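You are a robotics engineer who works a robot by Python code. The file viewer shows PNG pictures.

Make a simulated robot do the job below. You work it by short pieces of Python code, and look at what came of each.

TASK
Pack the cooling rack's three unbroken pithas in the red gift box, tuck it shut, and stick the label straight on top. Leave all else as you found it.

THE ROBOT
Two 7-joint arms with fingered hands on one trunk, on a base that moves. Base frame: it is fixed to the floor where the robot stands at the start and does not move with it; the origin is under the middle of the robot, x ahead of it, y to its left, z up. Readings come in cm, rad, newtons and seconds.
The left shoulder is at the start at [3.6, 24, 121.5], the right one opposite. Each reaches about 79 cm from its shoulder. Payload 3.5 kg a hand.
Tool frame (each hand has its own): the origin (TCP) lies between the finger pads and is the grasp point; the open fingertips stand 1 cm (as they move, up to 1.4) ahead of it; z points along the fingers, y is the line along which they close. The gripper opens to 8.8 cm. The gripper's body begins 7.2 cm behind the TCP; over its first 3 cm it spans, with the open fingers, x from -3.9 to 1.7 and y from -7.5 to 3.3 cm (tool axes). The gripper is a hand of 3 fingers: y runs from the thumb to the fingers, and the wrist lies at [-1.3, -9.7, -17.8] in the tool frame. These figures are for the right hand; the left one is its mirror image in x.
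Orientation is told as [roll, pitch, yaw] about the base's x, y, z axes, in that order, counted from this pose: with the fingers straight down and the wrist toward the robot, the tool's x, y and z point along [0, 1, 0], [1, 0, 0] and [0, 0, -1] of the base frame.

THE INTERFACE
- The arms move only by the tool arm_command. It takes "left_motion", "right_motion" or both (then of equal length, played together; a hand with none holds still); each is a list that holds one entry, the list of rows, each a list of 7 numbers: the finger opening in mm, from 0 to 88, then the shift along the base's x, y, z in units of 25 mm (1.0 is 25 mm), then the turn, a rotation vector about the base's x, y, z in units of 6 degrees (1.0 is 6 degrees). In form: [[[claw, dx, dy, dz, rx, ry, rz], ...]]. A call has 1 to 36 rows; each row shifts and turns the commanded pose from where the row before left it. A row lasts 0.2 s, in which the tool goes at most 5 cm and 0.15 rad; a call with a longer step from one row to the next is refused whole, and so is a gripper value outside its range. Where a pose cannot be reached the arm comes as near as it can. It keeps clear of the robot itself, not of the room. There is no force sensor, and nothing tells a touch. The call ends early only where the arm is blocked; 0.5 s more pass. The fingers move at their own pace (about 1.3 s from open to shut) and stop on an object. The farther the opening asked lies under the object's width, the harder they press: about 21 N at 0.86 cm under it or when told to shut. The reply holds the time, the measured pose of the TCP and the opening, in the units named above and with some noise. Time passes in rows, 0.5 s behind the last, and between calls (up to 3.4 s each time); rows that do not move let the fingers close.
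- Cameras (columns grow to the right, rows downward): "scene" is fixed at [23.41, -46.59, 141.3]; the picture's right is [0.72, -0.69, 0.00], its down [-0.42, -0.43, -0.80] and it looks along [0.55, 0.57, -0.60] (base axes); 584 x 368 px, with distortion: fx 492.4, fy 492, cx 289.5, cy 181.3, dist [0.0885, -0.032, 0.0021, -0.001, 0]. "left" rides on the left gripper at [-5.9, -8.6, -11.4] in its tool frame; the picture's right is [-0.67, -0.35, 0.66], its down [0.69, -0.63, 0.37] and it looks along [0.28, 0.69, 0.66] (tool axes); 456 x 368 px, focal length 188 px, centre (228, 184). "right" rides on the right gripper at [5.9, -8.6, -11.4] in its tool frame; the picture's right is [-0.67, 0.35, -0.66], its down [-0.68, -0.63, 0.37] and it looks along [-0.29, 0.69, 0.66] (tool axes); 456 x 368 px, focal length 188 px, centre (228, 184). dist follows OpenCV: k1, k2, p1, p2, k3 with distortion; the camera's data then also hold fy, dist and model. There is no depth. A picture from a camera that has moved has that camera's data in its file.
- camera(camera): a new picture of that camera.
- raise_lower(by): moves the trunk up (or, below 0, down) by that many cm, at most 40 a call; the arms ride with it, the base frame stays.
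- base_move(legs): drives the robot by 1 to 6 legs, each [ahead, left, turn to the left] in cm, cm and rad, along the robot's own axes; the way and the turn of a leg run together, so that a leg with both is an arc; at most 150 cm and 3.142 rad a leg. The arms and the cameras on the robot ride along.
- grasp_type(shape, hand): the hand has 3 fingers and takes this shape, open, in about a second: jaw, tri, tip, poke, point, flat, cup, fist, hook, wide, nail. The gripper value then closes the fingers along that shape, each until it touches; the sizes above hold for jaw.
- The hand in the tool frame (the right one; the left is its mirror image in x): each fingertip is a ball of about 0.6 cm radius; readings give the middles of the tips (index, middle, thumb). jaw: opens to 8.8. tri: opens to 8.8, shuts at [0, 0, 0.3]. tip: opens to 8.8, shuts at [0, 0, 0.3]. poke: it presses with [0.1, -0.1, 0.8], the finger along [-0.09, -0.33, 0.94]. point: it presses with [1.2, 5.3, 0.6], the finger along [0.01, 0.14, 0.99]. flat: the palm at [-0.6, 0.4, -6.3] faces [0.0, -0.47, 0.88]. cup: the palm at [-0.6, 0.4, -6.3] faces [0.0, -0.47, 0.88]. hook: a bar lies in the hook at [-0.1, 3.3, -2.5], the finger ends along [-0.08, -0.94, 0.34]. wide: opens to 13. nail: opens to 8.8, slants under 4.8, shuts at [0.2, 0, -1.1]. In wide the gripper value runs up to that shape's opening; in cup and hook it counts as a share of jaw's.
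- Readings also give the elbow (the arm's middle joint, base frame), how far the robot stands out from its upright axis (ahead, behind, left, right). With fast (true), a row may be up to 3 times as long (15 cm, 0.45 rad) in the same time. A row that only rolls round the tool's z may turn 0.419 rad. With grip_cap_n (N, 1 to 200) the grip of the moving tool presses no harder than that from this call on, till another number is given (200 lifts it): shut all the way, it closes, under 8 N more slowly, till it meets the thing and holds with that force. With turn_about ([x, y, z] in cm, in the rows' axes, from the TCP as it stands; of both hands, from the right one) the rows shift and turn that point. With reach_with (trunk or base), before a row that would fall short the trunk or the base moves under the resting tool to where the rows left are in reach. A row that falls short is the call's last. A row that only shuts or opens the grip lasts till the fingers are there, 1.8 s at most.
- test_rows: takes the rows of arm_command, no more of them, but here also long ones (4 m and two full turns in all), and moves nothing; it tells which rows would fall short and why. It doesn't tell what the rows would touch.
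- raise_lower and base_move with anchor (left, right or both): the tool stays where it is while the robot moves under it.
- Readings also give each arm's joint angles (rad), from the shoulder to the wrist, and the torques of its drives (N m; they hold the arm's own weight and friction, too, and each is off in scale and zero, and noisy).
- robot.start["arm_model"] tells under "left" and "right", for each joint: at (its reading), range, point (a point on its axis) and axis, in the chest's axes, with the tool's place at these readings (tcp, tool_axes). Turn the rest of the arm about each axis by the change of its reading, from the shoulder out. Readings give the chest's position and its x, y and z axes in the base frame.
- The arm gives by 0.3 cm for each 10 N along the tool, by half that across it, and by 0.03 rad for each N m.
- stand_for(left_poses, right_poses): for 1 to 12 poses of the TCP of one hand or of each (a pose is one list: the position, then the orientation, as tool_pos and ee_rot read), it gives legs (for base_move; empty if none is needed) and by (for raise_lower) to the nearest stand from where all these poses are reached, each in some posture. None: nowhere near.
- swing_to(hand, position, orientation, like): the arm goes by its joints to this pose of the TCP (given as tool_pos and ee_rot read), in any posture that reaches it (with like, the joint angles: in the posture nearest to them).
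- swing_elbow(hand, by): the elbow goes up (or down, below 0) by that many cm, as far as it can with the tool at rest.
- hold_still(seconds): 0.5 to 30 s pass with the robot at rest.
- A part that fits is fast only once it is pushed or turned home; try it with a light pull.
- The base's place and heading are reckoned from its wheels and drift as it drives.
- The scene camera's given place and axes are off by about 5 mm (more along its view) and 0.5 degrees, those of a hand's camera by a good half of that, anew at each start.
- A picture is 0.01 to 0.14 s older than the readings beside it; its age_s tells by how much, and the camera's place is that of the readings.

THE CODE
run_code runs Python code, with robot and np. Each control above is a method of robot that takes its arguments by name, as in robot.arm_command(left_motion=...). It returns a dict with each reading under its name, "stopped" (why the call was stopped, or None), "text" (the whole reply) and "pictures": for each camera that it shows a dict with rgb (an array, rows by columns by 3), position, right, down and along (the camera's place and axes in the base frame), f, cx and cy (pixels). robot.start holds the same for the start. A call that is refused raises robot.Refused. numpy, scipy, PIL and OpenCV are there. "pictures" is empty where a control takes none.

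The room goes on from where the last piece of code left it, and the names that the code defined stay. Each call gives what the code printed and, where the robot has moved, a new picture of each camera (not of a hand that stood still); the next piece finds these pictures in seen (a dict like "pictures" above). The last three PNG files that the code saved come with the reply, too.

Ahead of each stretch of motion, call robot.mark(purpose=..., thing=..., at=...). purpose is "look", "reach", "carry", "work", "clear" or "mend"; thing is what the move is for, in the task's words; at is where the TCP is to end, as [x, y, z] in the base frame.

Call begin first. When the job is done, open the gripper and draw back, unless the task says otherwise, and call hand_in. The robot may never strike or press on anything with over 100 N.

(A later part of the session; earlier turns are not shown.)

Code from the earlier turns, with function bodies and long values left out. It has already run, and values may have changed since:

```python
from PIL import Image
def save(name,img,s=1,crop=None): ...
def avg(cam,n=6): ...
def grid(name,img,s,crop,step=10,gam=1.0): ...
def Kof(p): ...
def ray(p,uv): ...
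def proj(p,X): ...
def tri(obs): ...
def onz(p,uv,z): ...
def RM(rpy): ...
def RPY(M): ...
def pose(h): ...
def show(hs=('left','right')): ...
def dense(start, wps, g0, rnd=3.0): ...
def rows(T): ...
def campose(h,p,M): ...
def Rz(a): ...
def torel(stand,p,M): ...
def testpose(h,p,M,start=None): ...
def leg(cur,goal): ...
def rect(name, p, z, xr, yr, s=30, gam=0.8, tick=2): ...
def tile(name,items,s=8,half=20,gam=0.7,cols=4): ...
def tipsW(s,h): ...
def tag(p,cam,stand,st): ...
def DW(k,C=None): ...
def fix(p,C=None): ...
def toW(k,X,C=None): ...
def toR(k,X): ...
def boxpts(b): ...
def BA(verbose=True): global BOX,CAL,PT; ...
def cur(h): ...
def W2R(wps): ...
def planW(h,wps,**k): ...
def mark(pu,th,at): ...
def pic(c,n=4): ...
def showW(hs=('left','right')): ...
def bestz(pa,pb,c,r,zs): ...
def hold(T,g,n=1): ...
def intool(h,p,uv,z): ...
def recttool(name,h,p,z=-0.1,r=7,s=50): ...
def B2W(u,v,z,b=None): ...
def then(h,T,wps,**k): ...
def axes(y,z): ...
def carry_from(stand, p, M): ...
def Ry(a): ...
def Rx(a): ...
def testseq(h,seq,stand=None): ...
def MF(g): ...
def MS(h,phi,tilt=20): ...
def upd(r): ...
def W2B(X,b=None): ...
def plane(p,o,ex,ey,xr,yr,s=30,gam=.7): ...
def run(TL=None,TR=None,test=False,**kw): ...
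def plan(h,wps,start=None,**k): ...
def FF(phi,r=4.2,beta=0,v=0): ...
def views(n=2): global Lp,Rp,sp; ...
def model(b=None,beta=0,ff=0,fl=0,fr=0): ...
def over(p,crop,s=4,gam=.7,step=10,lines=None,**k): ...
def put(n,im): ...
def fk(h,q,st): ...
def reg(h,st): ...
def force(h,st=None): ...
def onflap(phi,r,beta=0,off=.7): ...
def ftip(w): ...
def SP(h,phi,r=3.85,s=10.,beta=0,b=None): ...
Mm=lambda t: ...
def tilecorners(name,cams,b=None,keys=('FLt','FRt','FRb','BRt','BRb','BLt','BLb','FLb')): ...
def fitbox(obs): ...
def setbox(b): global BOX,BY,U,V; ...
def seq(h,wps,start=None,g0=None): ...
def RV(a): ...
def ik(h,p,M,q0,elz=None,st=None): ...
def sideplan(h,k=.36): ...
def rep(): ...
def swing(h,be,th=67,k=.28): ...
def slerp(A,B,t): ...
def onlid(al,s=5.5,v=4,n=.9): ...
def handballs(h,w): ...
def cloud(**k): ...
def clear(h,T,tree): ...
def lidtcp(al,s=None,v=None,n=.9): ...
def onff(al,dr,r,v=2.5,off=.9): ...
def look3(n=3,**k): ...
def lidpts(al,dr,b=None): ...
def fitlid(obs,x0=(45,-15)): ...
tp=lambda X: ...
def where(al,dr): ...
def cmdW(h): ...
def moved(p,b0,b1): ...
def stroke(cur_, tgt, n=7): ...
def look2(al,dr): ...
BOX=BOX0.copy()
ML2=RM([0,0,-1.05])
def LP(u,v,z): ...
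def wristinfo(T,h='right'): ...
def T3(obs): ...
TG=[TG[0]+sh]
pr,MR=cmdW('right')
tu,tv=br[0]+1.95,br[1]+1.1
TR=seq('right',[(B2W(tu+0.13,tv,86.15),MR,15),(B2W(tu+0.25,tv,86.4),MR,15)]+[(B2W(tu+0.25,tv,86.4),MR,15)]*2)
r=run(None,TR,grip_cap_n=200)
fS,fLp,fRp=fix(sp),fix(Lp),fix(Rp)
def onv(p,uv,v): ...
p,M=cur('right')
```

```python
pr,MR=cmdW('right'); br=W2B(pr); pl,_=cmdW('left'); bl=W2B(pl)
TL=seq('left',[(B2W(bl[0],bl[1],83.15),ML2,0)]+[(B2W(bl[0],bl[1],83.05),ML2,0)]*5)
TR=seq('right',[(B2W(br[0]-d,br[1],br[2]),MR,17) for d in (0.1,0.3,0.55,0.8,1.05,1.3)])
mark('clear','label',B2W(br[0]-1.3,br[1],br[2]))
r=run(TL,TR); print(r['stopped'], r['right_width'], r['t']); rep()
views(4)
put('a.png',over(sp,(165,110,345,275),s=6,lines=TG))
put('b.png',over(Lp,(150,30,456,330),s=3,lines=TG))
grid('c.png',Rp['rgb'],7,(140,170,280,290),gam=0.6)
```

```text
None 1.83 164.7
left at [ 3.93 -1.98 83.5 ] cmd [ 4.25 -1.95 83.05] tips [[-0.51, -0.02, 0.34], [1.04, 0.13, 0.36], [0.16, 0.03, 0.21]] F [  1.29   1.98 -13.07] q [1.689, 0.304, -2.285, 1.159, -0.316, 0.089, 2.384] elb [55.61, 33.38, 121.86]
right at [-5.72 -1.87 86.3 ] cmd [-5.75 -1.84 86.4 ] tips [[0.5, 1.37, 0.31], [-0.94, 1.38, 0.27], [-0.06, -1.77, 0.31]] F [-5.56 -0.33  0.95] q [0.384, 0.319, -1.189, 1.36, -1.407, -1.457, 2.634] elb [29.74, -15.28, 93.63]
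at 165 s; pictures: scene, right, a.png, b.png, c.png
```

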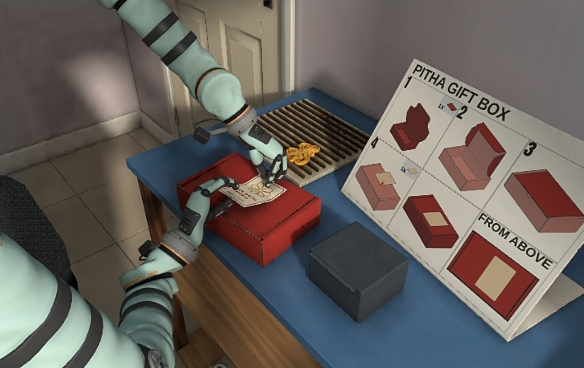

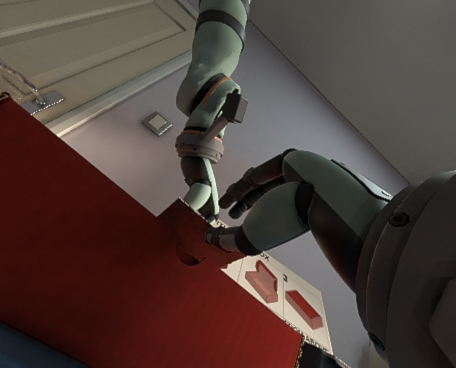

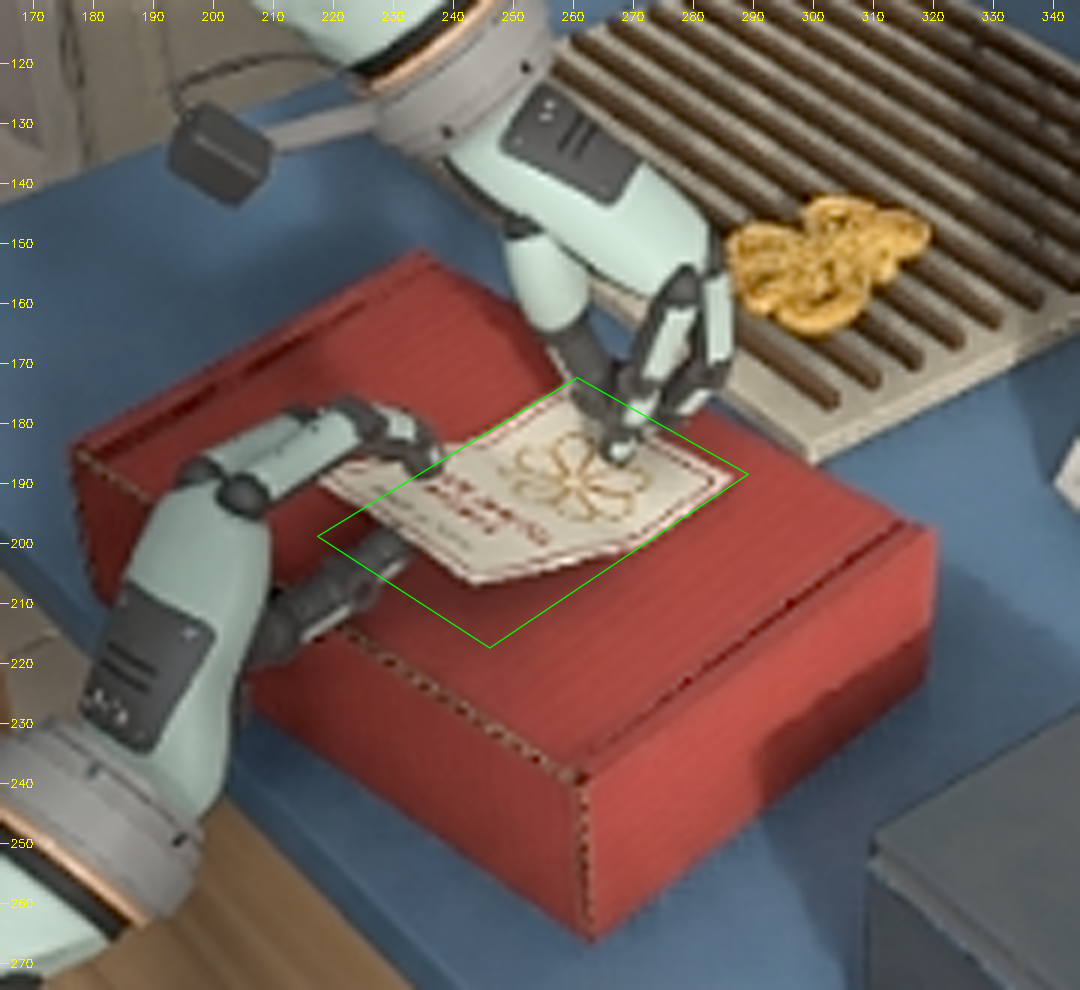

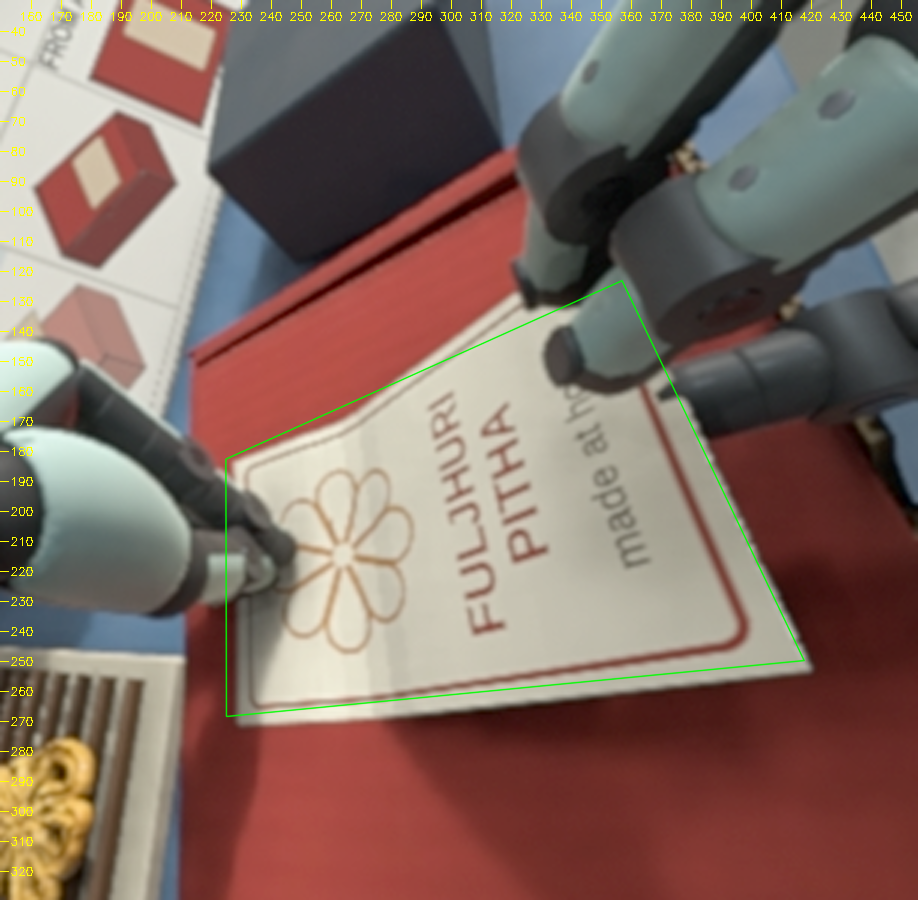

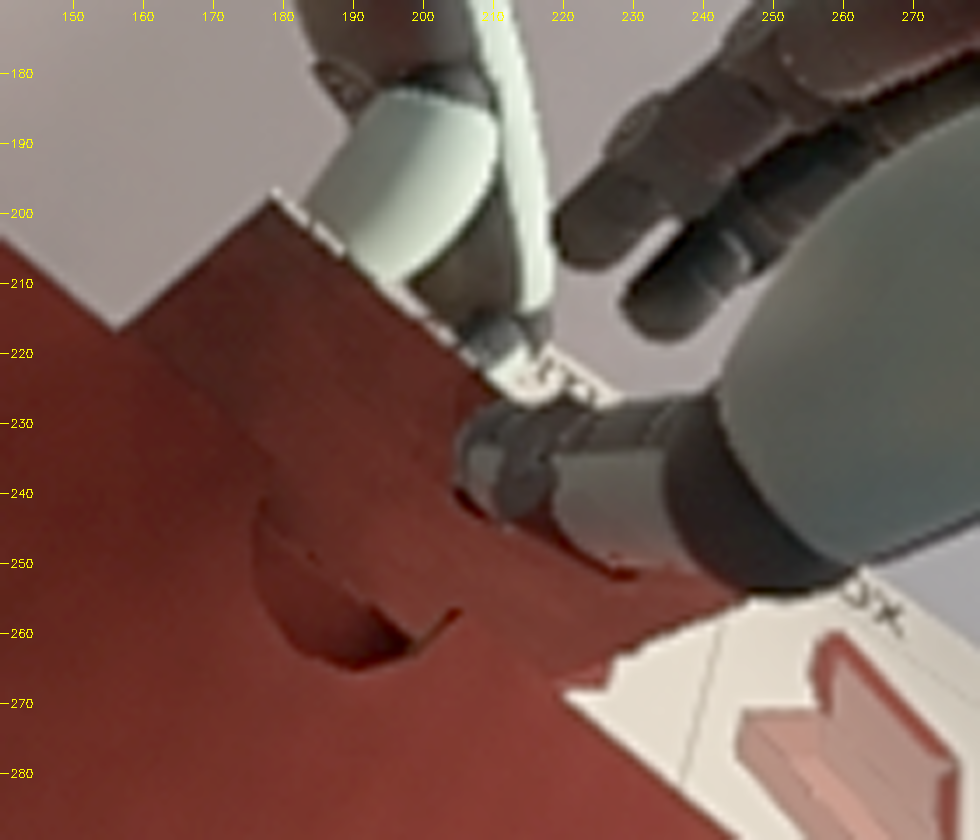

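```python
pr,MR=cmdW('right'); br=W2B(pr)
TR=seq('right',[(B2W(br[0]-d,br[1],br[2]-0.25*d),MR,17) for d in (0.15,0.3,0.45,0.6,0.8)])
mark('clear','label',B2W(br[0]-0.8,br[1],br[2]-0.2))
r=run(None,TR); print(r['stopped'], r['right_width'], r['t']); rep()
views(4)
put('a.png',over(sp,(165,110,345,275),s=6,lines=TG))
put('b.png',over(Lp,(150,30,456,330),s=3,lines=TG))
grid('c.png',Rp['rgb'],7,(140,170,280,290),gam=0.6)
```

```text
None 1.62 166.2
left at [ 3.92 -1.99 83.53] cmd [ 4.25 -1.95 83.05] tips [[-0.52, 0.06, 0.32], [1.04, 0.13, 0.36], [0.16, -0.09, 0.23]] F [  0.23   2.55 -12.03] q [1.686, 0.302, -2.283, 1.155, -0.318, 0.091, 2.382] elb [55.54, 33.66, 122.42]
right at [-6.64 -1.78 86.29] cmd [-6.55 -1.84 86.2 ] tips [[0.5, 1.37, 0.31], [-0.94, 1.38, 0.27], [-0.12, -1.42, 0.31]] F [ 1.27  1.16 -0.62] q [0.363, 0.326, -1.197, 1.381, -1.412, -1.466, 2.625] elb [29.0, -15.49, 93.62]
at 166 s; pictures: scene, right, a.png, b.png, c.png
```

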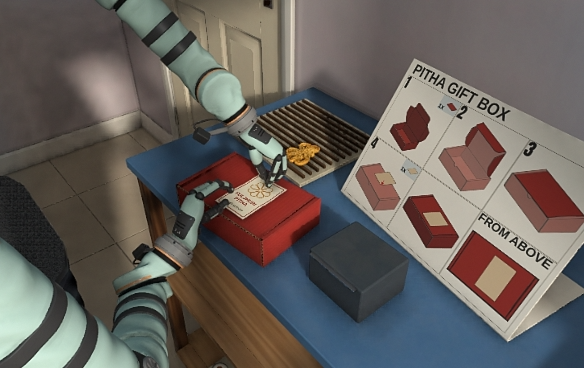

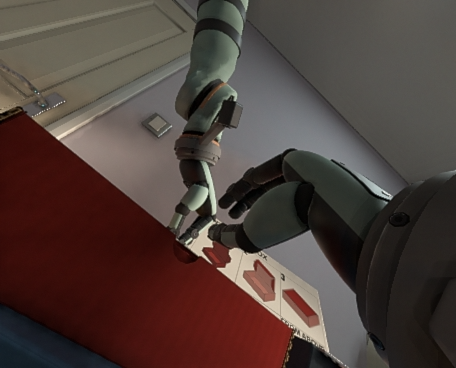

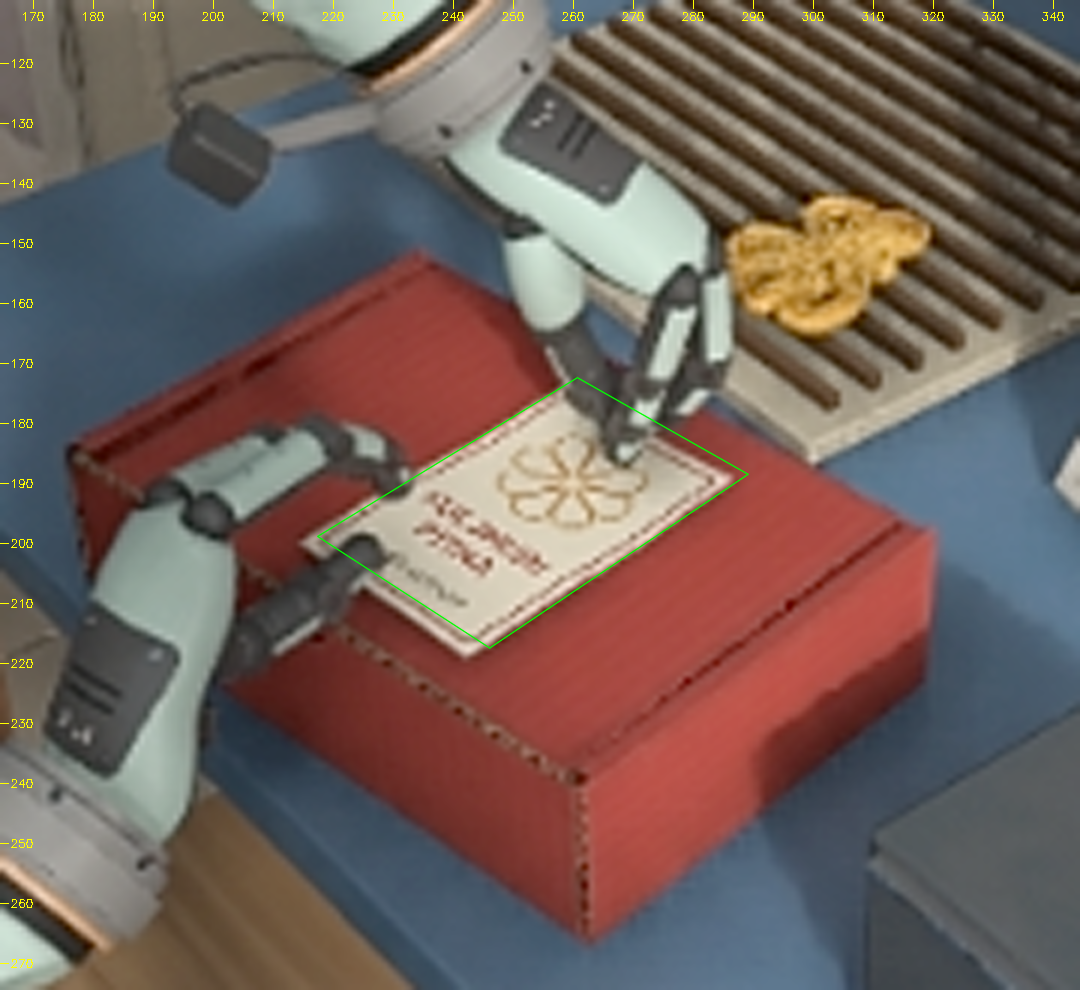

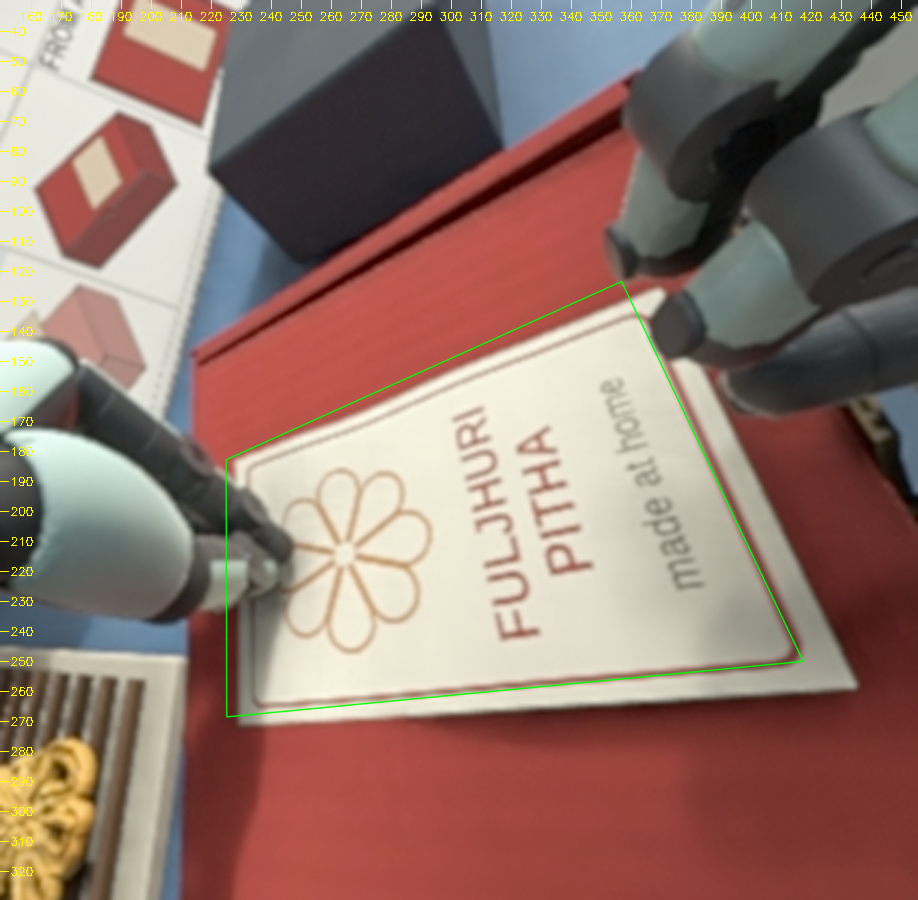

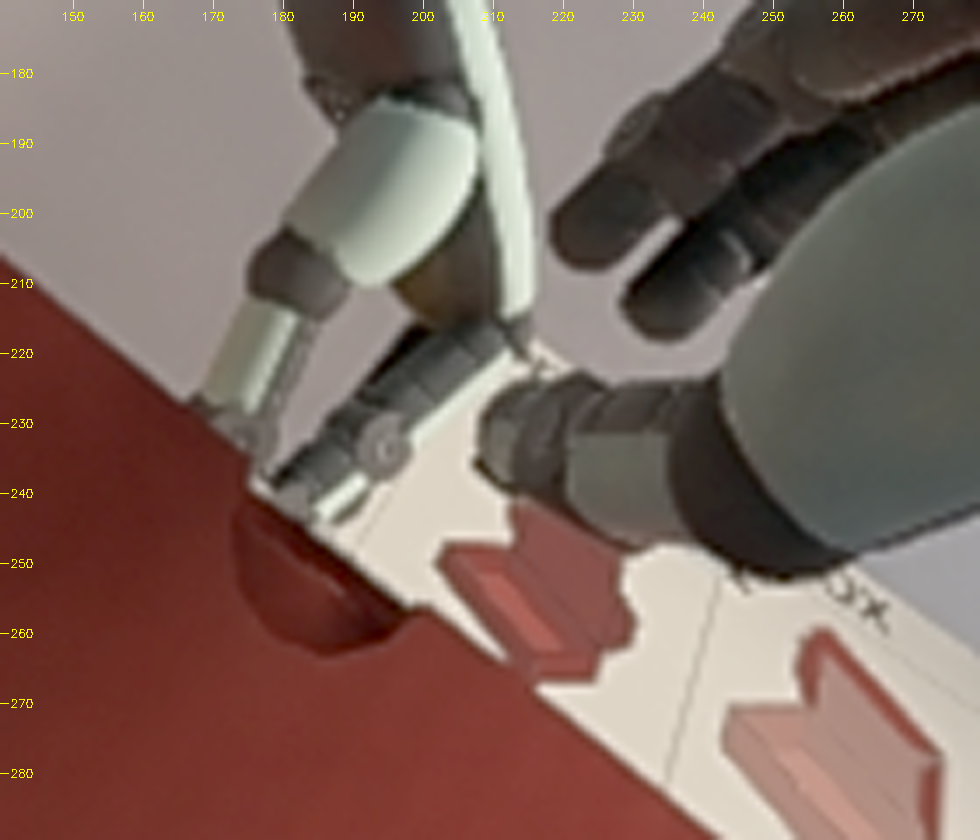

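```python
fS,fLp,fRp=fix(sp),fix(Lp),fix(Rp)
for nm,obs in [('nearL',[(fS,(214.5,200)),(fLp,(435.3,258.5))]),('nearR',[(fS,(242.5,219.3)),(fLp,(370,126))]),('farR',[(fS,(287.5,189.2)),(fLp,(226.7,183.3))])]:
    o=tri(obs); print(nm,np.round(W2B(o[0]),2), o[1:])
pr,MR=cmdW('right'); br=W2B(pr); pl,_=cmdW('left'); bl=W2B(pl)
print(RPY(MR) if callable(RPY) else '')
MRo=RM([0,-0.85,0.05]); print(np.round(MRo,2))
TR=planW('right',[(B2W(-8.2,-3.2,87.6),MR,20),(B2W(-10,-9,91),slerp(MR,MRo,0.3),45),(B2W(-13,-22,98),MRo,88)],v=2.6)
wristinfo(TR)
def dab(u0,u1,zp=83.15,nh=3):
    s=np.sign(u1-u0)
    return [(u0,83.9),(u0+0.17*(u1-u0),84.6),(u0+0.55*(u1-u0),84.9),(u0+0.92*(u1-u0),84.6),(u1,83.95),(u1,83.45),(u1,zp)]+[(u1,zp)]*nh
lw=[(bl[0],bl[2])]*2+dab(bl[0],-0.2)
TL=seq('left',[(B2W(u,-1.9,z),ML2,0) for u,z in lw])
lw2=lw+dab(-0.2,-4.1)
TLb=seq('left',[(B2W(u,-1.9,z),ML2,0) for u,z in lw2])
print(len(TL),len(TR),len(TLb))
r=run(TLb,TR,test=True)
```

```text
nearL [-6.08  2.22 82.47] ([[-0.1, 0.0], [-0.6, -0.2]],)
nearR [-6.2  -5.48 82.38] ([[-0.0, 0.0], [-0.3, -0.0]],)
farR [ 5.4  -5.7  82.63] ([[0.1, -0.2], [0.4, 0.0]],)
[ 0.01 -1.36  0.08]
[[-0.05  0.66  0.75]
 [ 1.    0.03  0.04]
 [ 0.    0.75 -0.66]]
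[62.3  9.2 86.2] wrist [43.1  6.1 80.4] 26.6 cam [48.9 13.9 80.2]
[61.5  8.5 86.9] wrist [42.3  5.4 81.1] 26.1 cam [48.1 13.2 80.9]
[60.5  6.6 88.2] wrist [41.1  3.6 83.1] 25.9 cam [46.9 11.3 82.6]
[59.9  4.5 89.5] wrist [40.3  1.5 85.4] 26.2 cam [46.1  9.2 84.6]
[59.4  2.3 90.7] wrist [39.5 -0.6 87.7] 26.8 cam [45.3  7.1 86.6]
[59.   0.1 91.9] wrist [38.9 -2.7 90.1] 27.7 cam [44.7  5.  88.6]
[58.6 -2.1 93.1] wrist [38.4 -4.8 92.5] 28.9 cam [44.1  2.8 90.6]
[58.2 -4.3 94.3] wrist [38.  -6.9 94.9] 30.2 cam [43.6  0.7 92.7]
[57.8 -6.5 95.5] wrist [37.7 -9.  97.3] 31.6 cam [43.2 -1.5 94.7]
[57.4 -8.7 96.6] wrist [ 37.5 -11.1  99.7] 33.1 cam [42.8 -3.6 96.7]
[ 57.1 -10.5  97.6] wrist [ 37.3 -12.8 101.6] 34.4 cam [42.5 -5.3 98.4]
[ 56.9 -11.3  98. ] wrist [ 37.3 -13.5 102.5] 35.0 cam [42.4 -6.  99.1]
13 12 23
every row is in reach
left fingertips at the last pose, as now bent (base frame): [[64.1, 9.0, 82.8], [65.5, 9.6, 82.8], [64.7, 9.5, 82.9]]
right fingertips at the last pose, as now bent (base frame): [[57.9, -10.7, 98.9], [58.0, -12.2, 98.9], [56.1, -11.4, 96.8]]
at 166 s; pictures: scene
```

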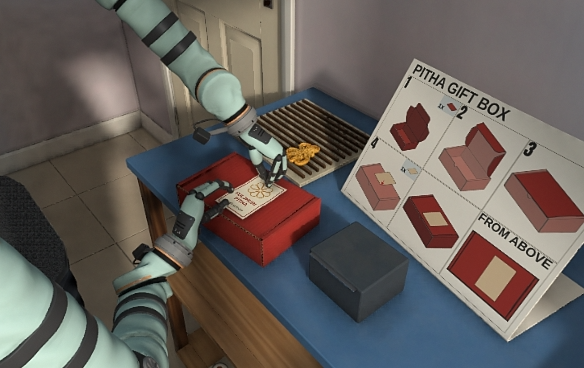

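```python
mark('work','label',B2W(-4.1,-1.9,83.15))
r=run(TLb,TR); print(r['stopped'], r['right_width'], r['t']); rep()
views(4)
put('a.png',over(sp,(165,110,345,275),s=6,lines=TG))
put('b.png',over(Lp,(100,30,456,368),s=3))
put('c.png',over(Rp,(0,0,456,368),s=2))
```

```text
None 8.21 171.1
left at [-4.37 -1.88 83.36] cmd [-4.1  -1.9  83.15] tips [[-0.37, -0.08, 0.23], [0.91, 0.36, 0.3], [0.28, -0.19, 0.15]] F [-0.81 -0.41 -3.37] q [1.827, 0.283, -2.384, 1.55, -0.096, -0.276, 2.485] elb [55.21, 31.91, 125.98]
right at [-13.14 -22.    97.99] cmd [-13. -22.  98.] tips [[0.49, 4.9, 0.2], [-0.9, 4.99, 0.28], [-0.03, -5.02, 0.11]] F [ 0.81  1.33 -0.72] q [0.168, 1.265, -0.85, 2.428, -0.513, -1.166, 2.084] elb [21.5, -36.39, 110.37]
at 173 s; pictures: scene, right, left, a.png, b.png, c.png
```

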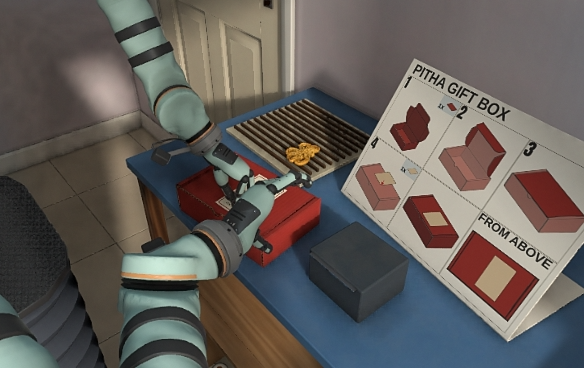

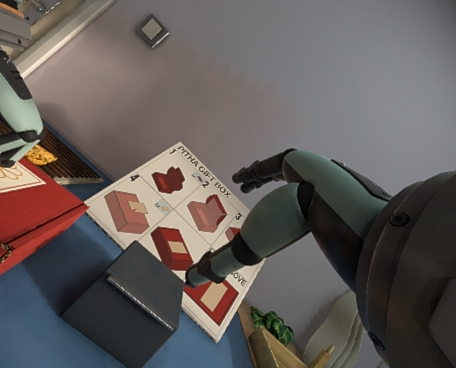

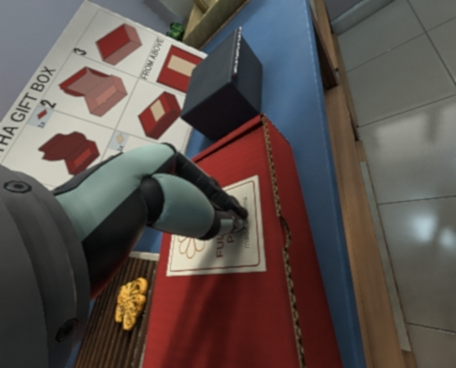

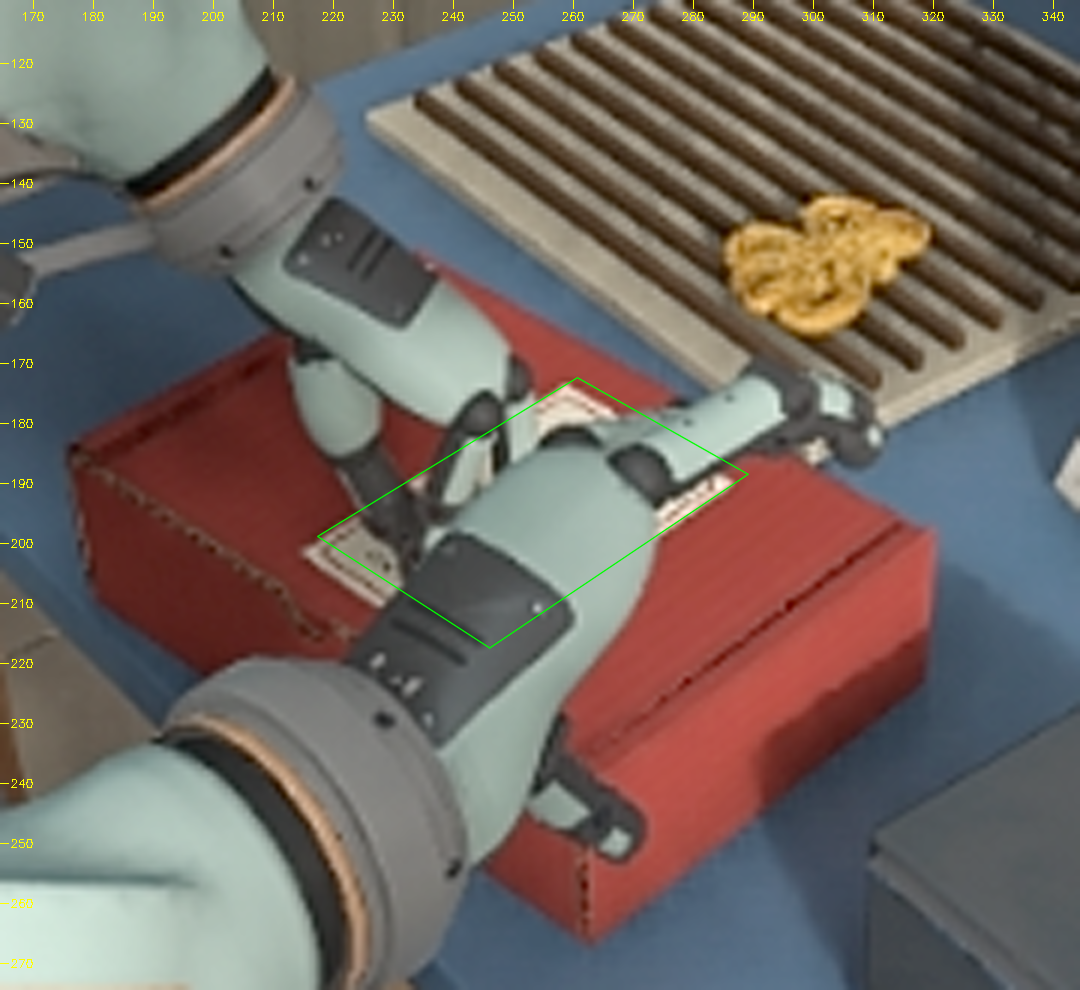

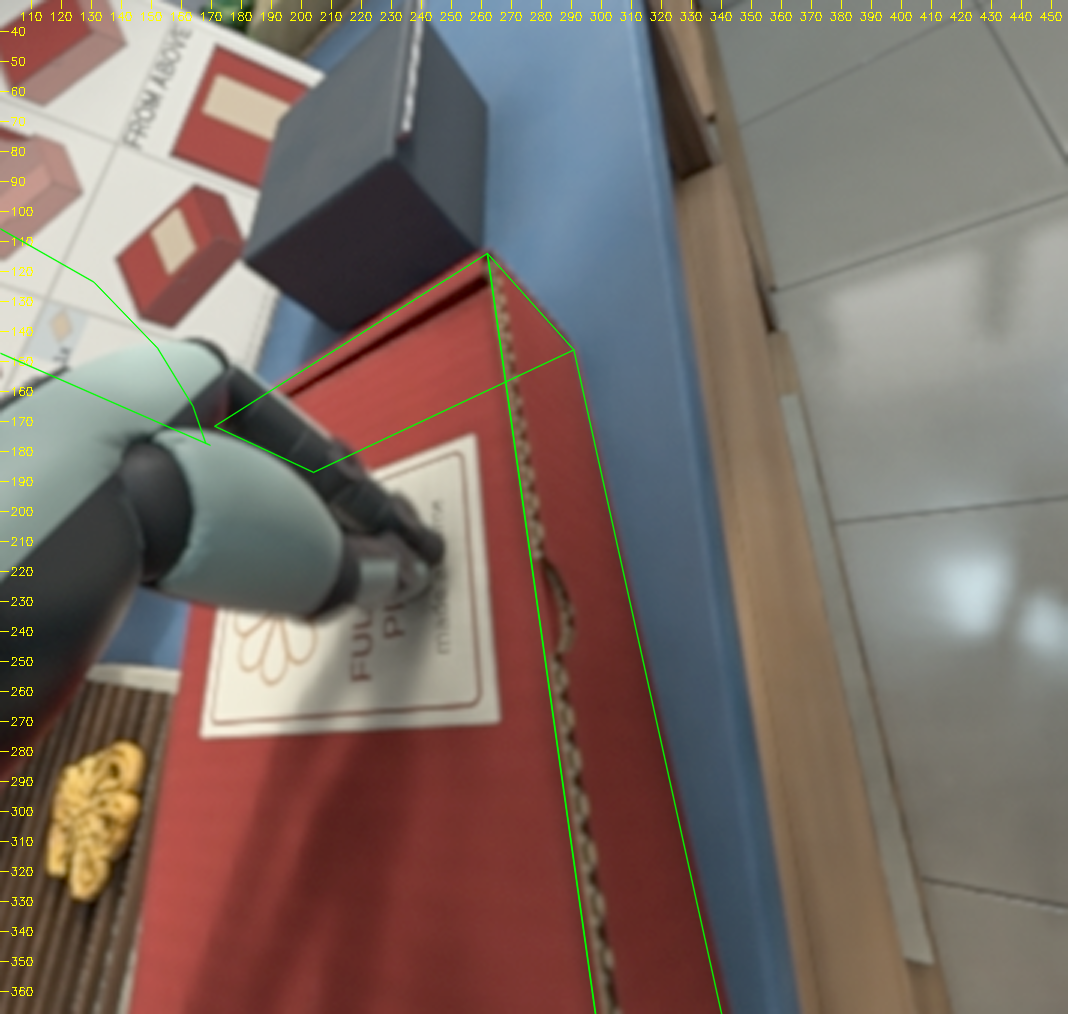

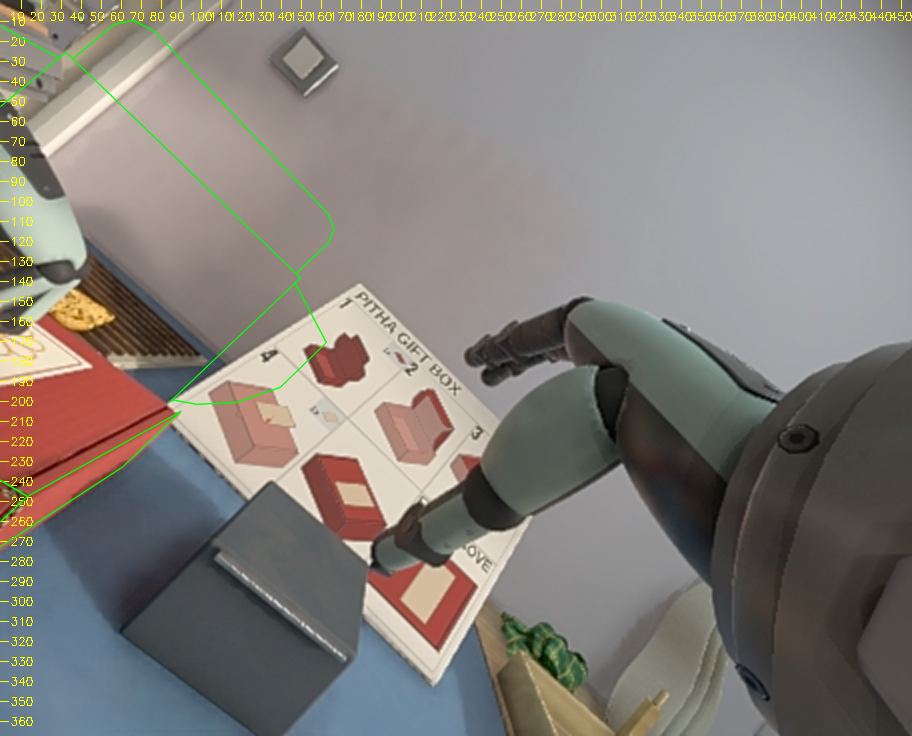

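```python
TL=seq('left',[(B2W(-4.1,-1.9,z),ML2,0) for z in (83.0,82.85,82.8,82.8)])
mark('work','label',B2W(-4.1,-1.9,82.8))
r=run(TL,None); print(r['stopped'], r['t']); rep()
views(4)
put('a.png',over(sp,(165,110,345,275),s=6,lines=TG))
grid('b.png',Lp['rgb'],4,(130,100,350,368))
```

```text
None 174.3
left at [-4.36 -1.92 83.31] cmd [-4.1 -1.9 82.8] tips [[-0.48, 0.08, 0.32], [0.93, 0.27, 0.31], [0.21, -0.26, 0.31]] F [ -0.15  -2.14 -14.31] q [1.824, 0.279, -2.384, 1.541, -0.096, -0.274, 2.482] elb [55.08, 32.04, 125.74]
right at [-13.19 -22.    97.99] cmd [-13. -22.  98.] tips [[0.49, 4.9, 0.2], [-0.9, 4.99, 0.28], [-0.03, -5.02, 0.11]] F [ 0.41  1.62 -0.38] q [0.169, 1.264, -0.85, 2.426, -0.513, -1.164, 2.084] elb [21.5, -36.39, 110.37]
at 174 s; pictures: scene, a.png, b.png
```

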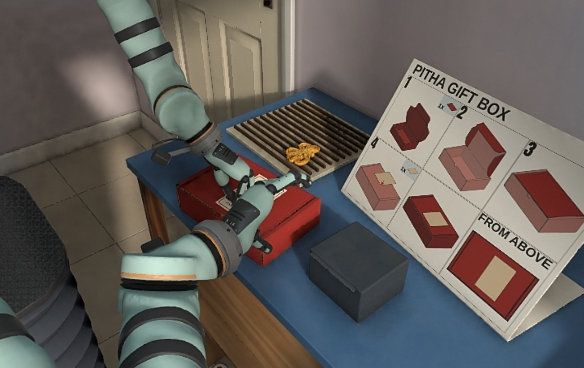

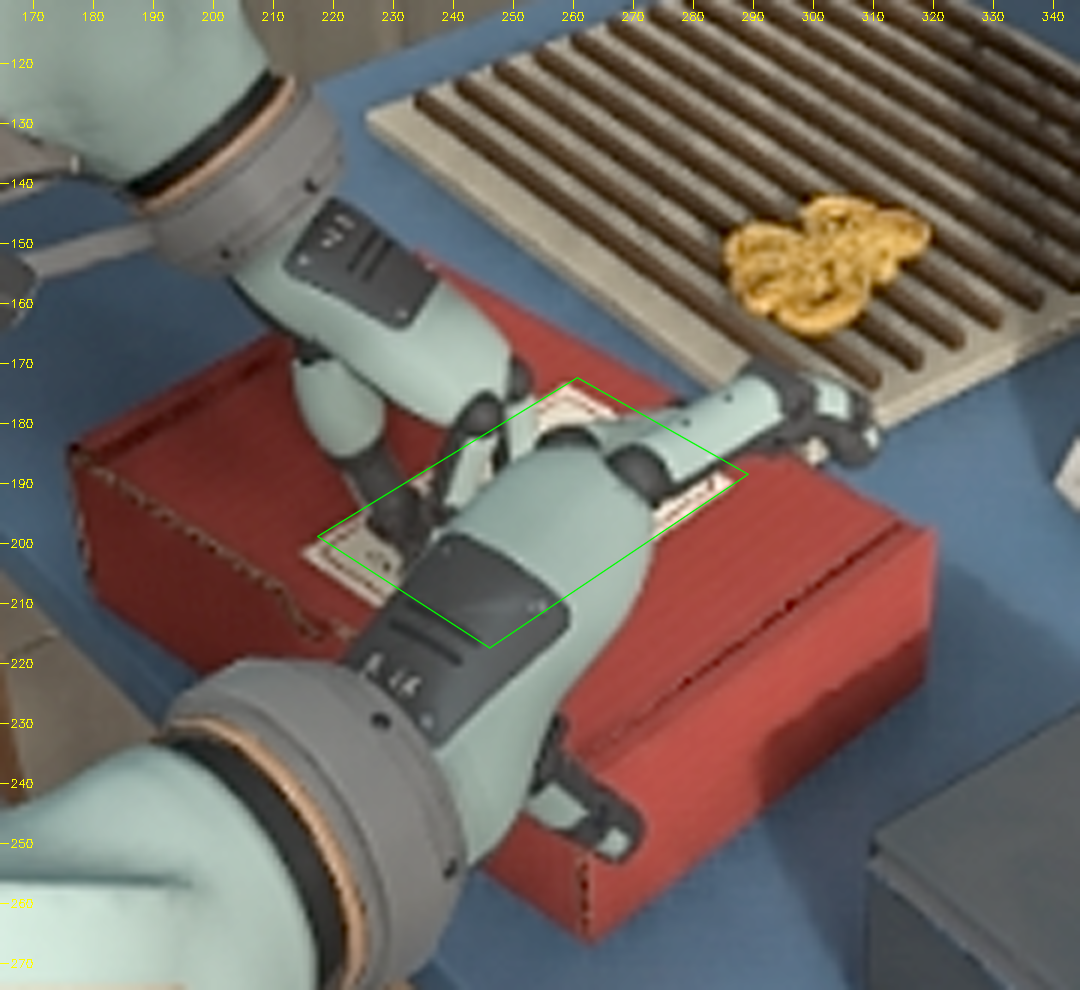

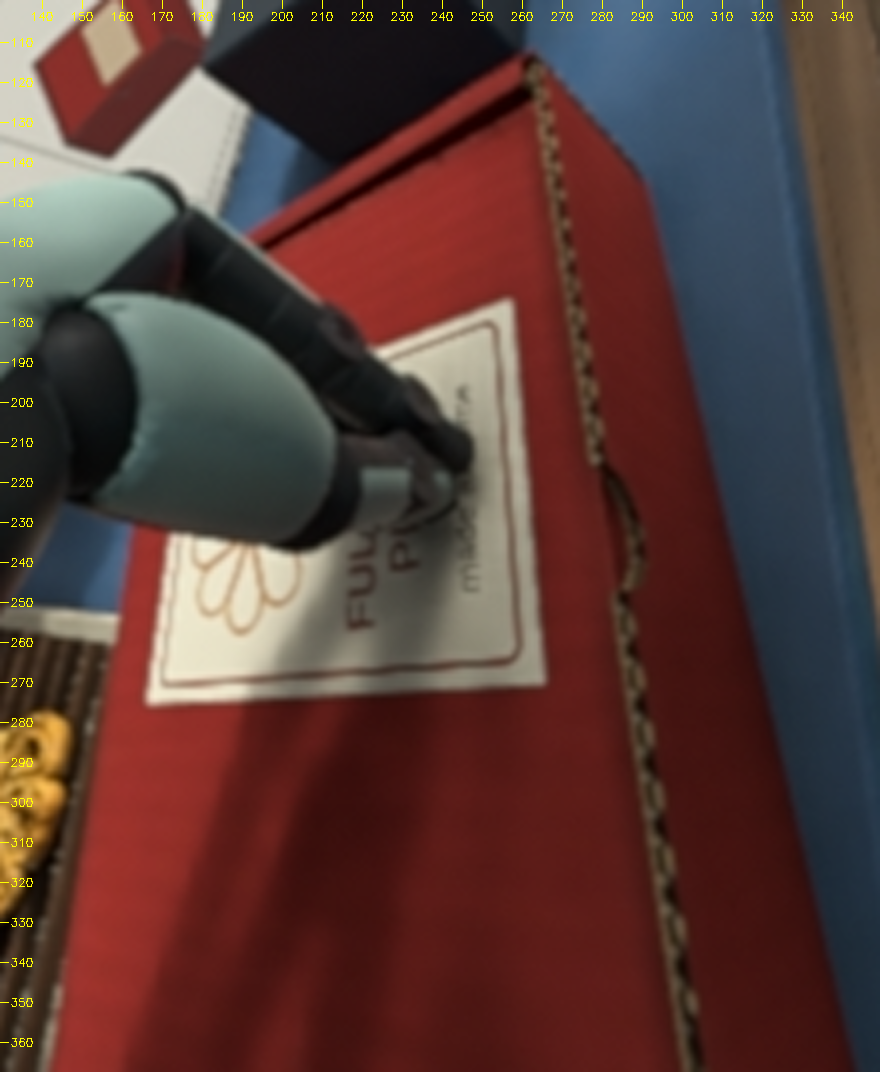

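```python
lw=[(-4.1,83.3)]+dab(-4.1,-0.3,zp=82.97,nh=5)
TL=seq('left',[(B2W(u,-1.9,z),ML2,0) for u,z in lw])
r=run(TL,None,test=True)
if 'every row' in r['text']:
    mark('work','label',B2W(-0.3,-1.9,82.97))
    r=run(TL,None); print(r['stopped'], r['t']); rep()
    TL=planW('left',[(B2W(-0.3,-1.9,85.5),ML2,0),(B2W(-1.5,2,91),ML2,40),(np.array([62,25,100.]),ML2,88)],v=2.8)
    r=run(TL,None,test=True)
    if 'every row' in r['text']:
        mark('clear','label',np.array([62,25,100.]))
        r=run(TL,None); print(r['stopped'], r['t']); rep()
views(4)
put('a.png',over(sp,(165,110,345,275),s=6,lines=TG))
grid('b.png',Lp['rgb'],4,(170,80,400,330))
```

```text
every row is in reach
left fingertips at the last pose, as now bent (base frame): [[67.9, 9.2, 82.7], [69.2, 9.8, 82.7], [68.4, 9.8, 82.8]]
None 177.1
left at [-0.47 -1.93 83.34] cmd [-0.3  -1.9  82.97] tips [[-0.48, 0.08, 0.32], [0.98, 0.09, 0.27], [0.21, -0.33, 0.2]] F [-0.1   1.12 -9.77] q [1.77, 0.302, -2.347, 1.384, -0.152, -0.113, 2.398] elb [55.63, 33.23, 124.61]
right at [-13.18 -22.03  97.99] cmd [-13. -22.  98.] tips [[0.49, 4.9, 0.2], [-0.9, 4.99, 0.28], [-0.03, -5.02, 0.11]] F [ 1.51  1.68 -0.76] q [0.169, 1.264, -0.85, 2.426, -0.513, -1.166, 2.084] elb [21.5, -36.39, 110.37]
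every row is in reach
left fingertips at the last pose, as now bent (base frame): [[60.7, 24.2, 99.7], [62.1, 24.9, 99.7], [61.2, 24.9, 99.8]]
None 179.8
left at [-7.02 13.37 99.96] cmd [ -6.69  13.47 100.  ] tips [[-0.57, 4.2, 0.29], [0.96, 4.22, 0.35], [0.01, -4.19, 0.3]] F [-0.73 -0.29  0.46] q [2.264, 0.934, -2.532, 2.166, -0.147, -0.129, 2.241] elb [48.68, 48.19, 141.29]
right at [-13.12 -21.98  97.99] cmd [-13. -22.  98.] tips [[0.49, 4.9, 0.2], [-0.9, 4.99, 0.28], [-0.03, -5.02, 0.11]] F [ 1.52  1.8  -0.44] q [0.168, 1.265, -0.85, 2.426, -0.513, -1.164, 2.086] elb [21.59, -36.49, 110.6]
at 180 s; pictures: scene, left, a.png, b.png
```

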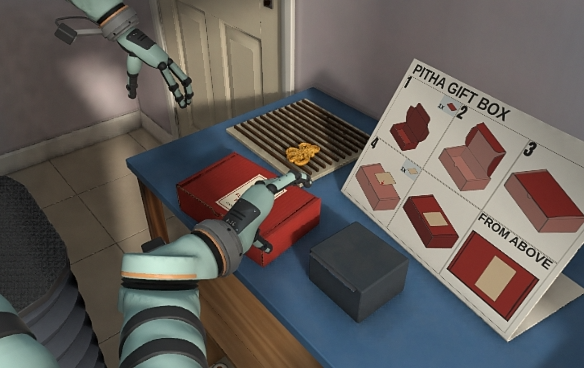

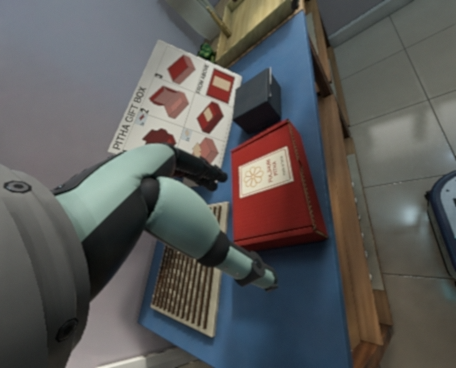

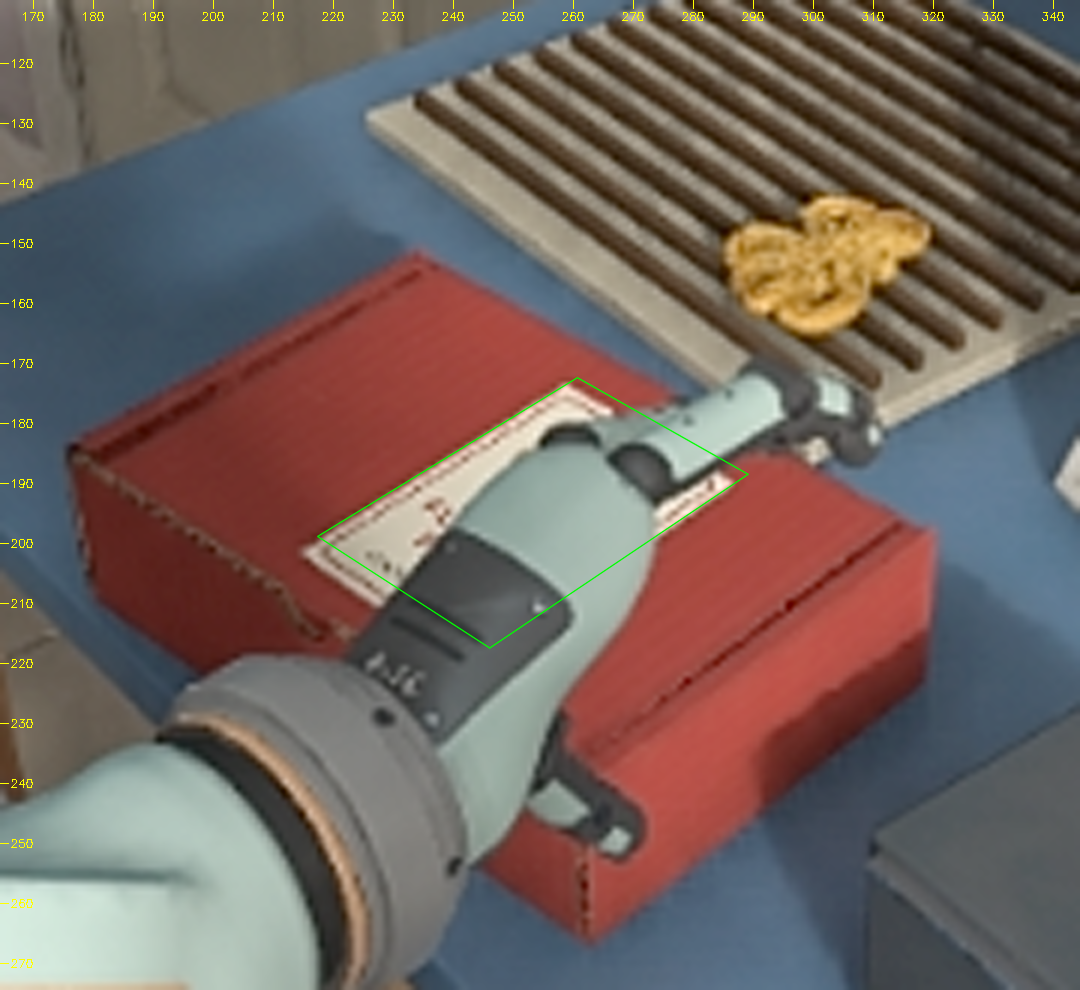

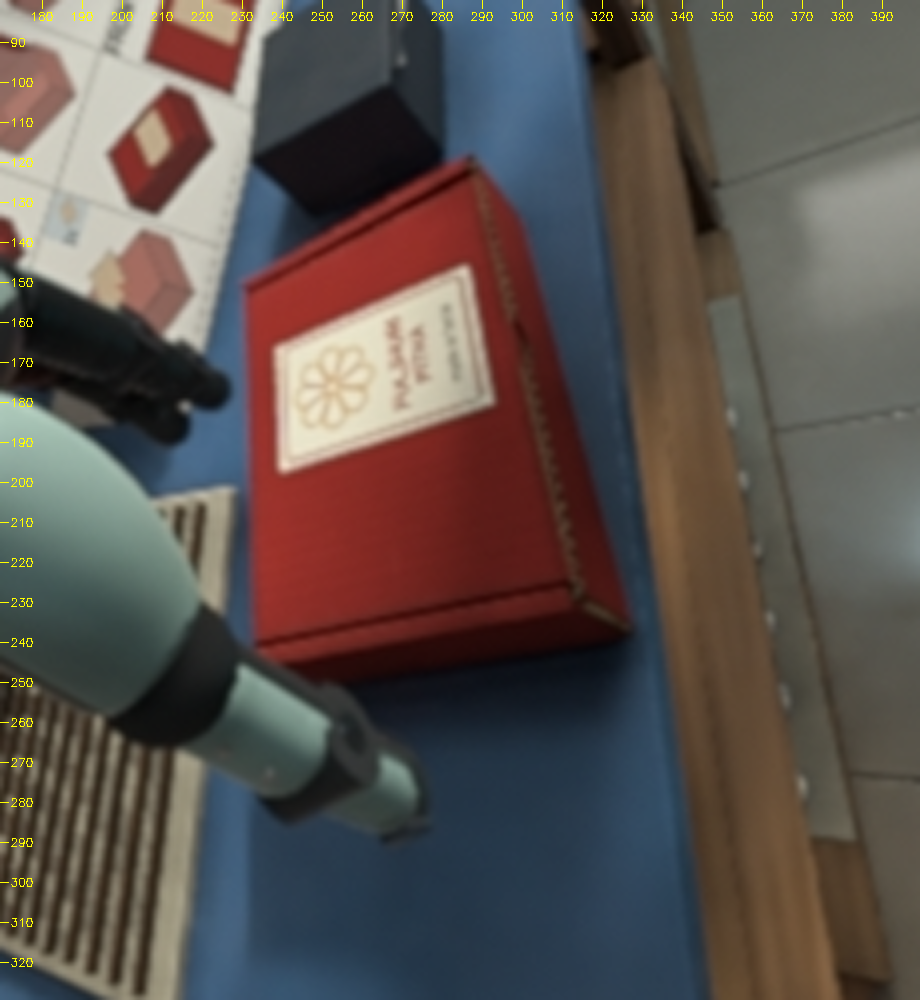

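```python
r=robot.hold_still(seconds=4); upd(r)
views(6)
fS,fLp=fix(sp),fix(Lp)
rect('a.png',fLp,82.5,(57,82),(-4,28),s=28)
P={}
for nm,uv in [('lNL',(293.3,180.7)),('lNR',(287.2,145.3)),('lFR',(237.8,166)),('lFL',(239,198.2)),('bNL',(315,231.5)),('bNR',(287.7,118.7)),('bFR',(230.7,150.5)),('bFL',(233,244.5))]:
    P[nm]=W2B(onz(fLp,uv,82.5)); print(nm,np.round(P[nm],2))
ang=lambda a,b: np.degrees(np.arctan2((P[a]-P[b])[1],(P[a]-P[b])[0]))
print('label long',ang('lFL','lNL'),ang('lFR','lNR'),'box',ang('bFL','bNL'),ang('bFR','bNR'))
print('label short',ang('lNL','lNR'),ang('lFL','lFR'),'box',ang('bNL','bNR'),ang('bFL','bFR'))
st=robot.start['pictures']['scene']['rgb']
im=np.vstack([np.asarray(st)[40:368,100:584],np.asarray(sp['rgb'])[40:368,100:584]]).astype(np.uint8)
Image.fromarray(im).resize((968,1312),Image.LANCZOS).save('b.png')
print('box from start',np.round(BOX[:2]-np.array([71.95,11.35]),2),np.degrees(BOX[2]+0.08))
```

```text
lNL [-6.14  2.36 82.5 ]
lNR [-6.39 -5.41 82.5 ]
lFR [ 5.73 -6.19 82.5 ]
lFL [ 5.8   1.97 82.5 ]
bNL [-7.72 11.48 82.5 ]
bNR [ -7.62 -11.75  82.5 ]
bFR [  7.75 -11.84  82.5 ]
bFL [ 7.75 11.15 82.5 ]
label long -1.9071118512508194 -3.6609324094448064 box -1.20951058311824 -0.31604528044268343
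label short 88.20966975035421 89.50546836555614 box 90.24737942950291 89.98839993528189
box from start [-2.54  0.56] 7.7008700087159445
at 184 s; pictures: scene, left, a.png, b.png
```

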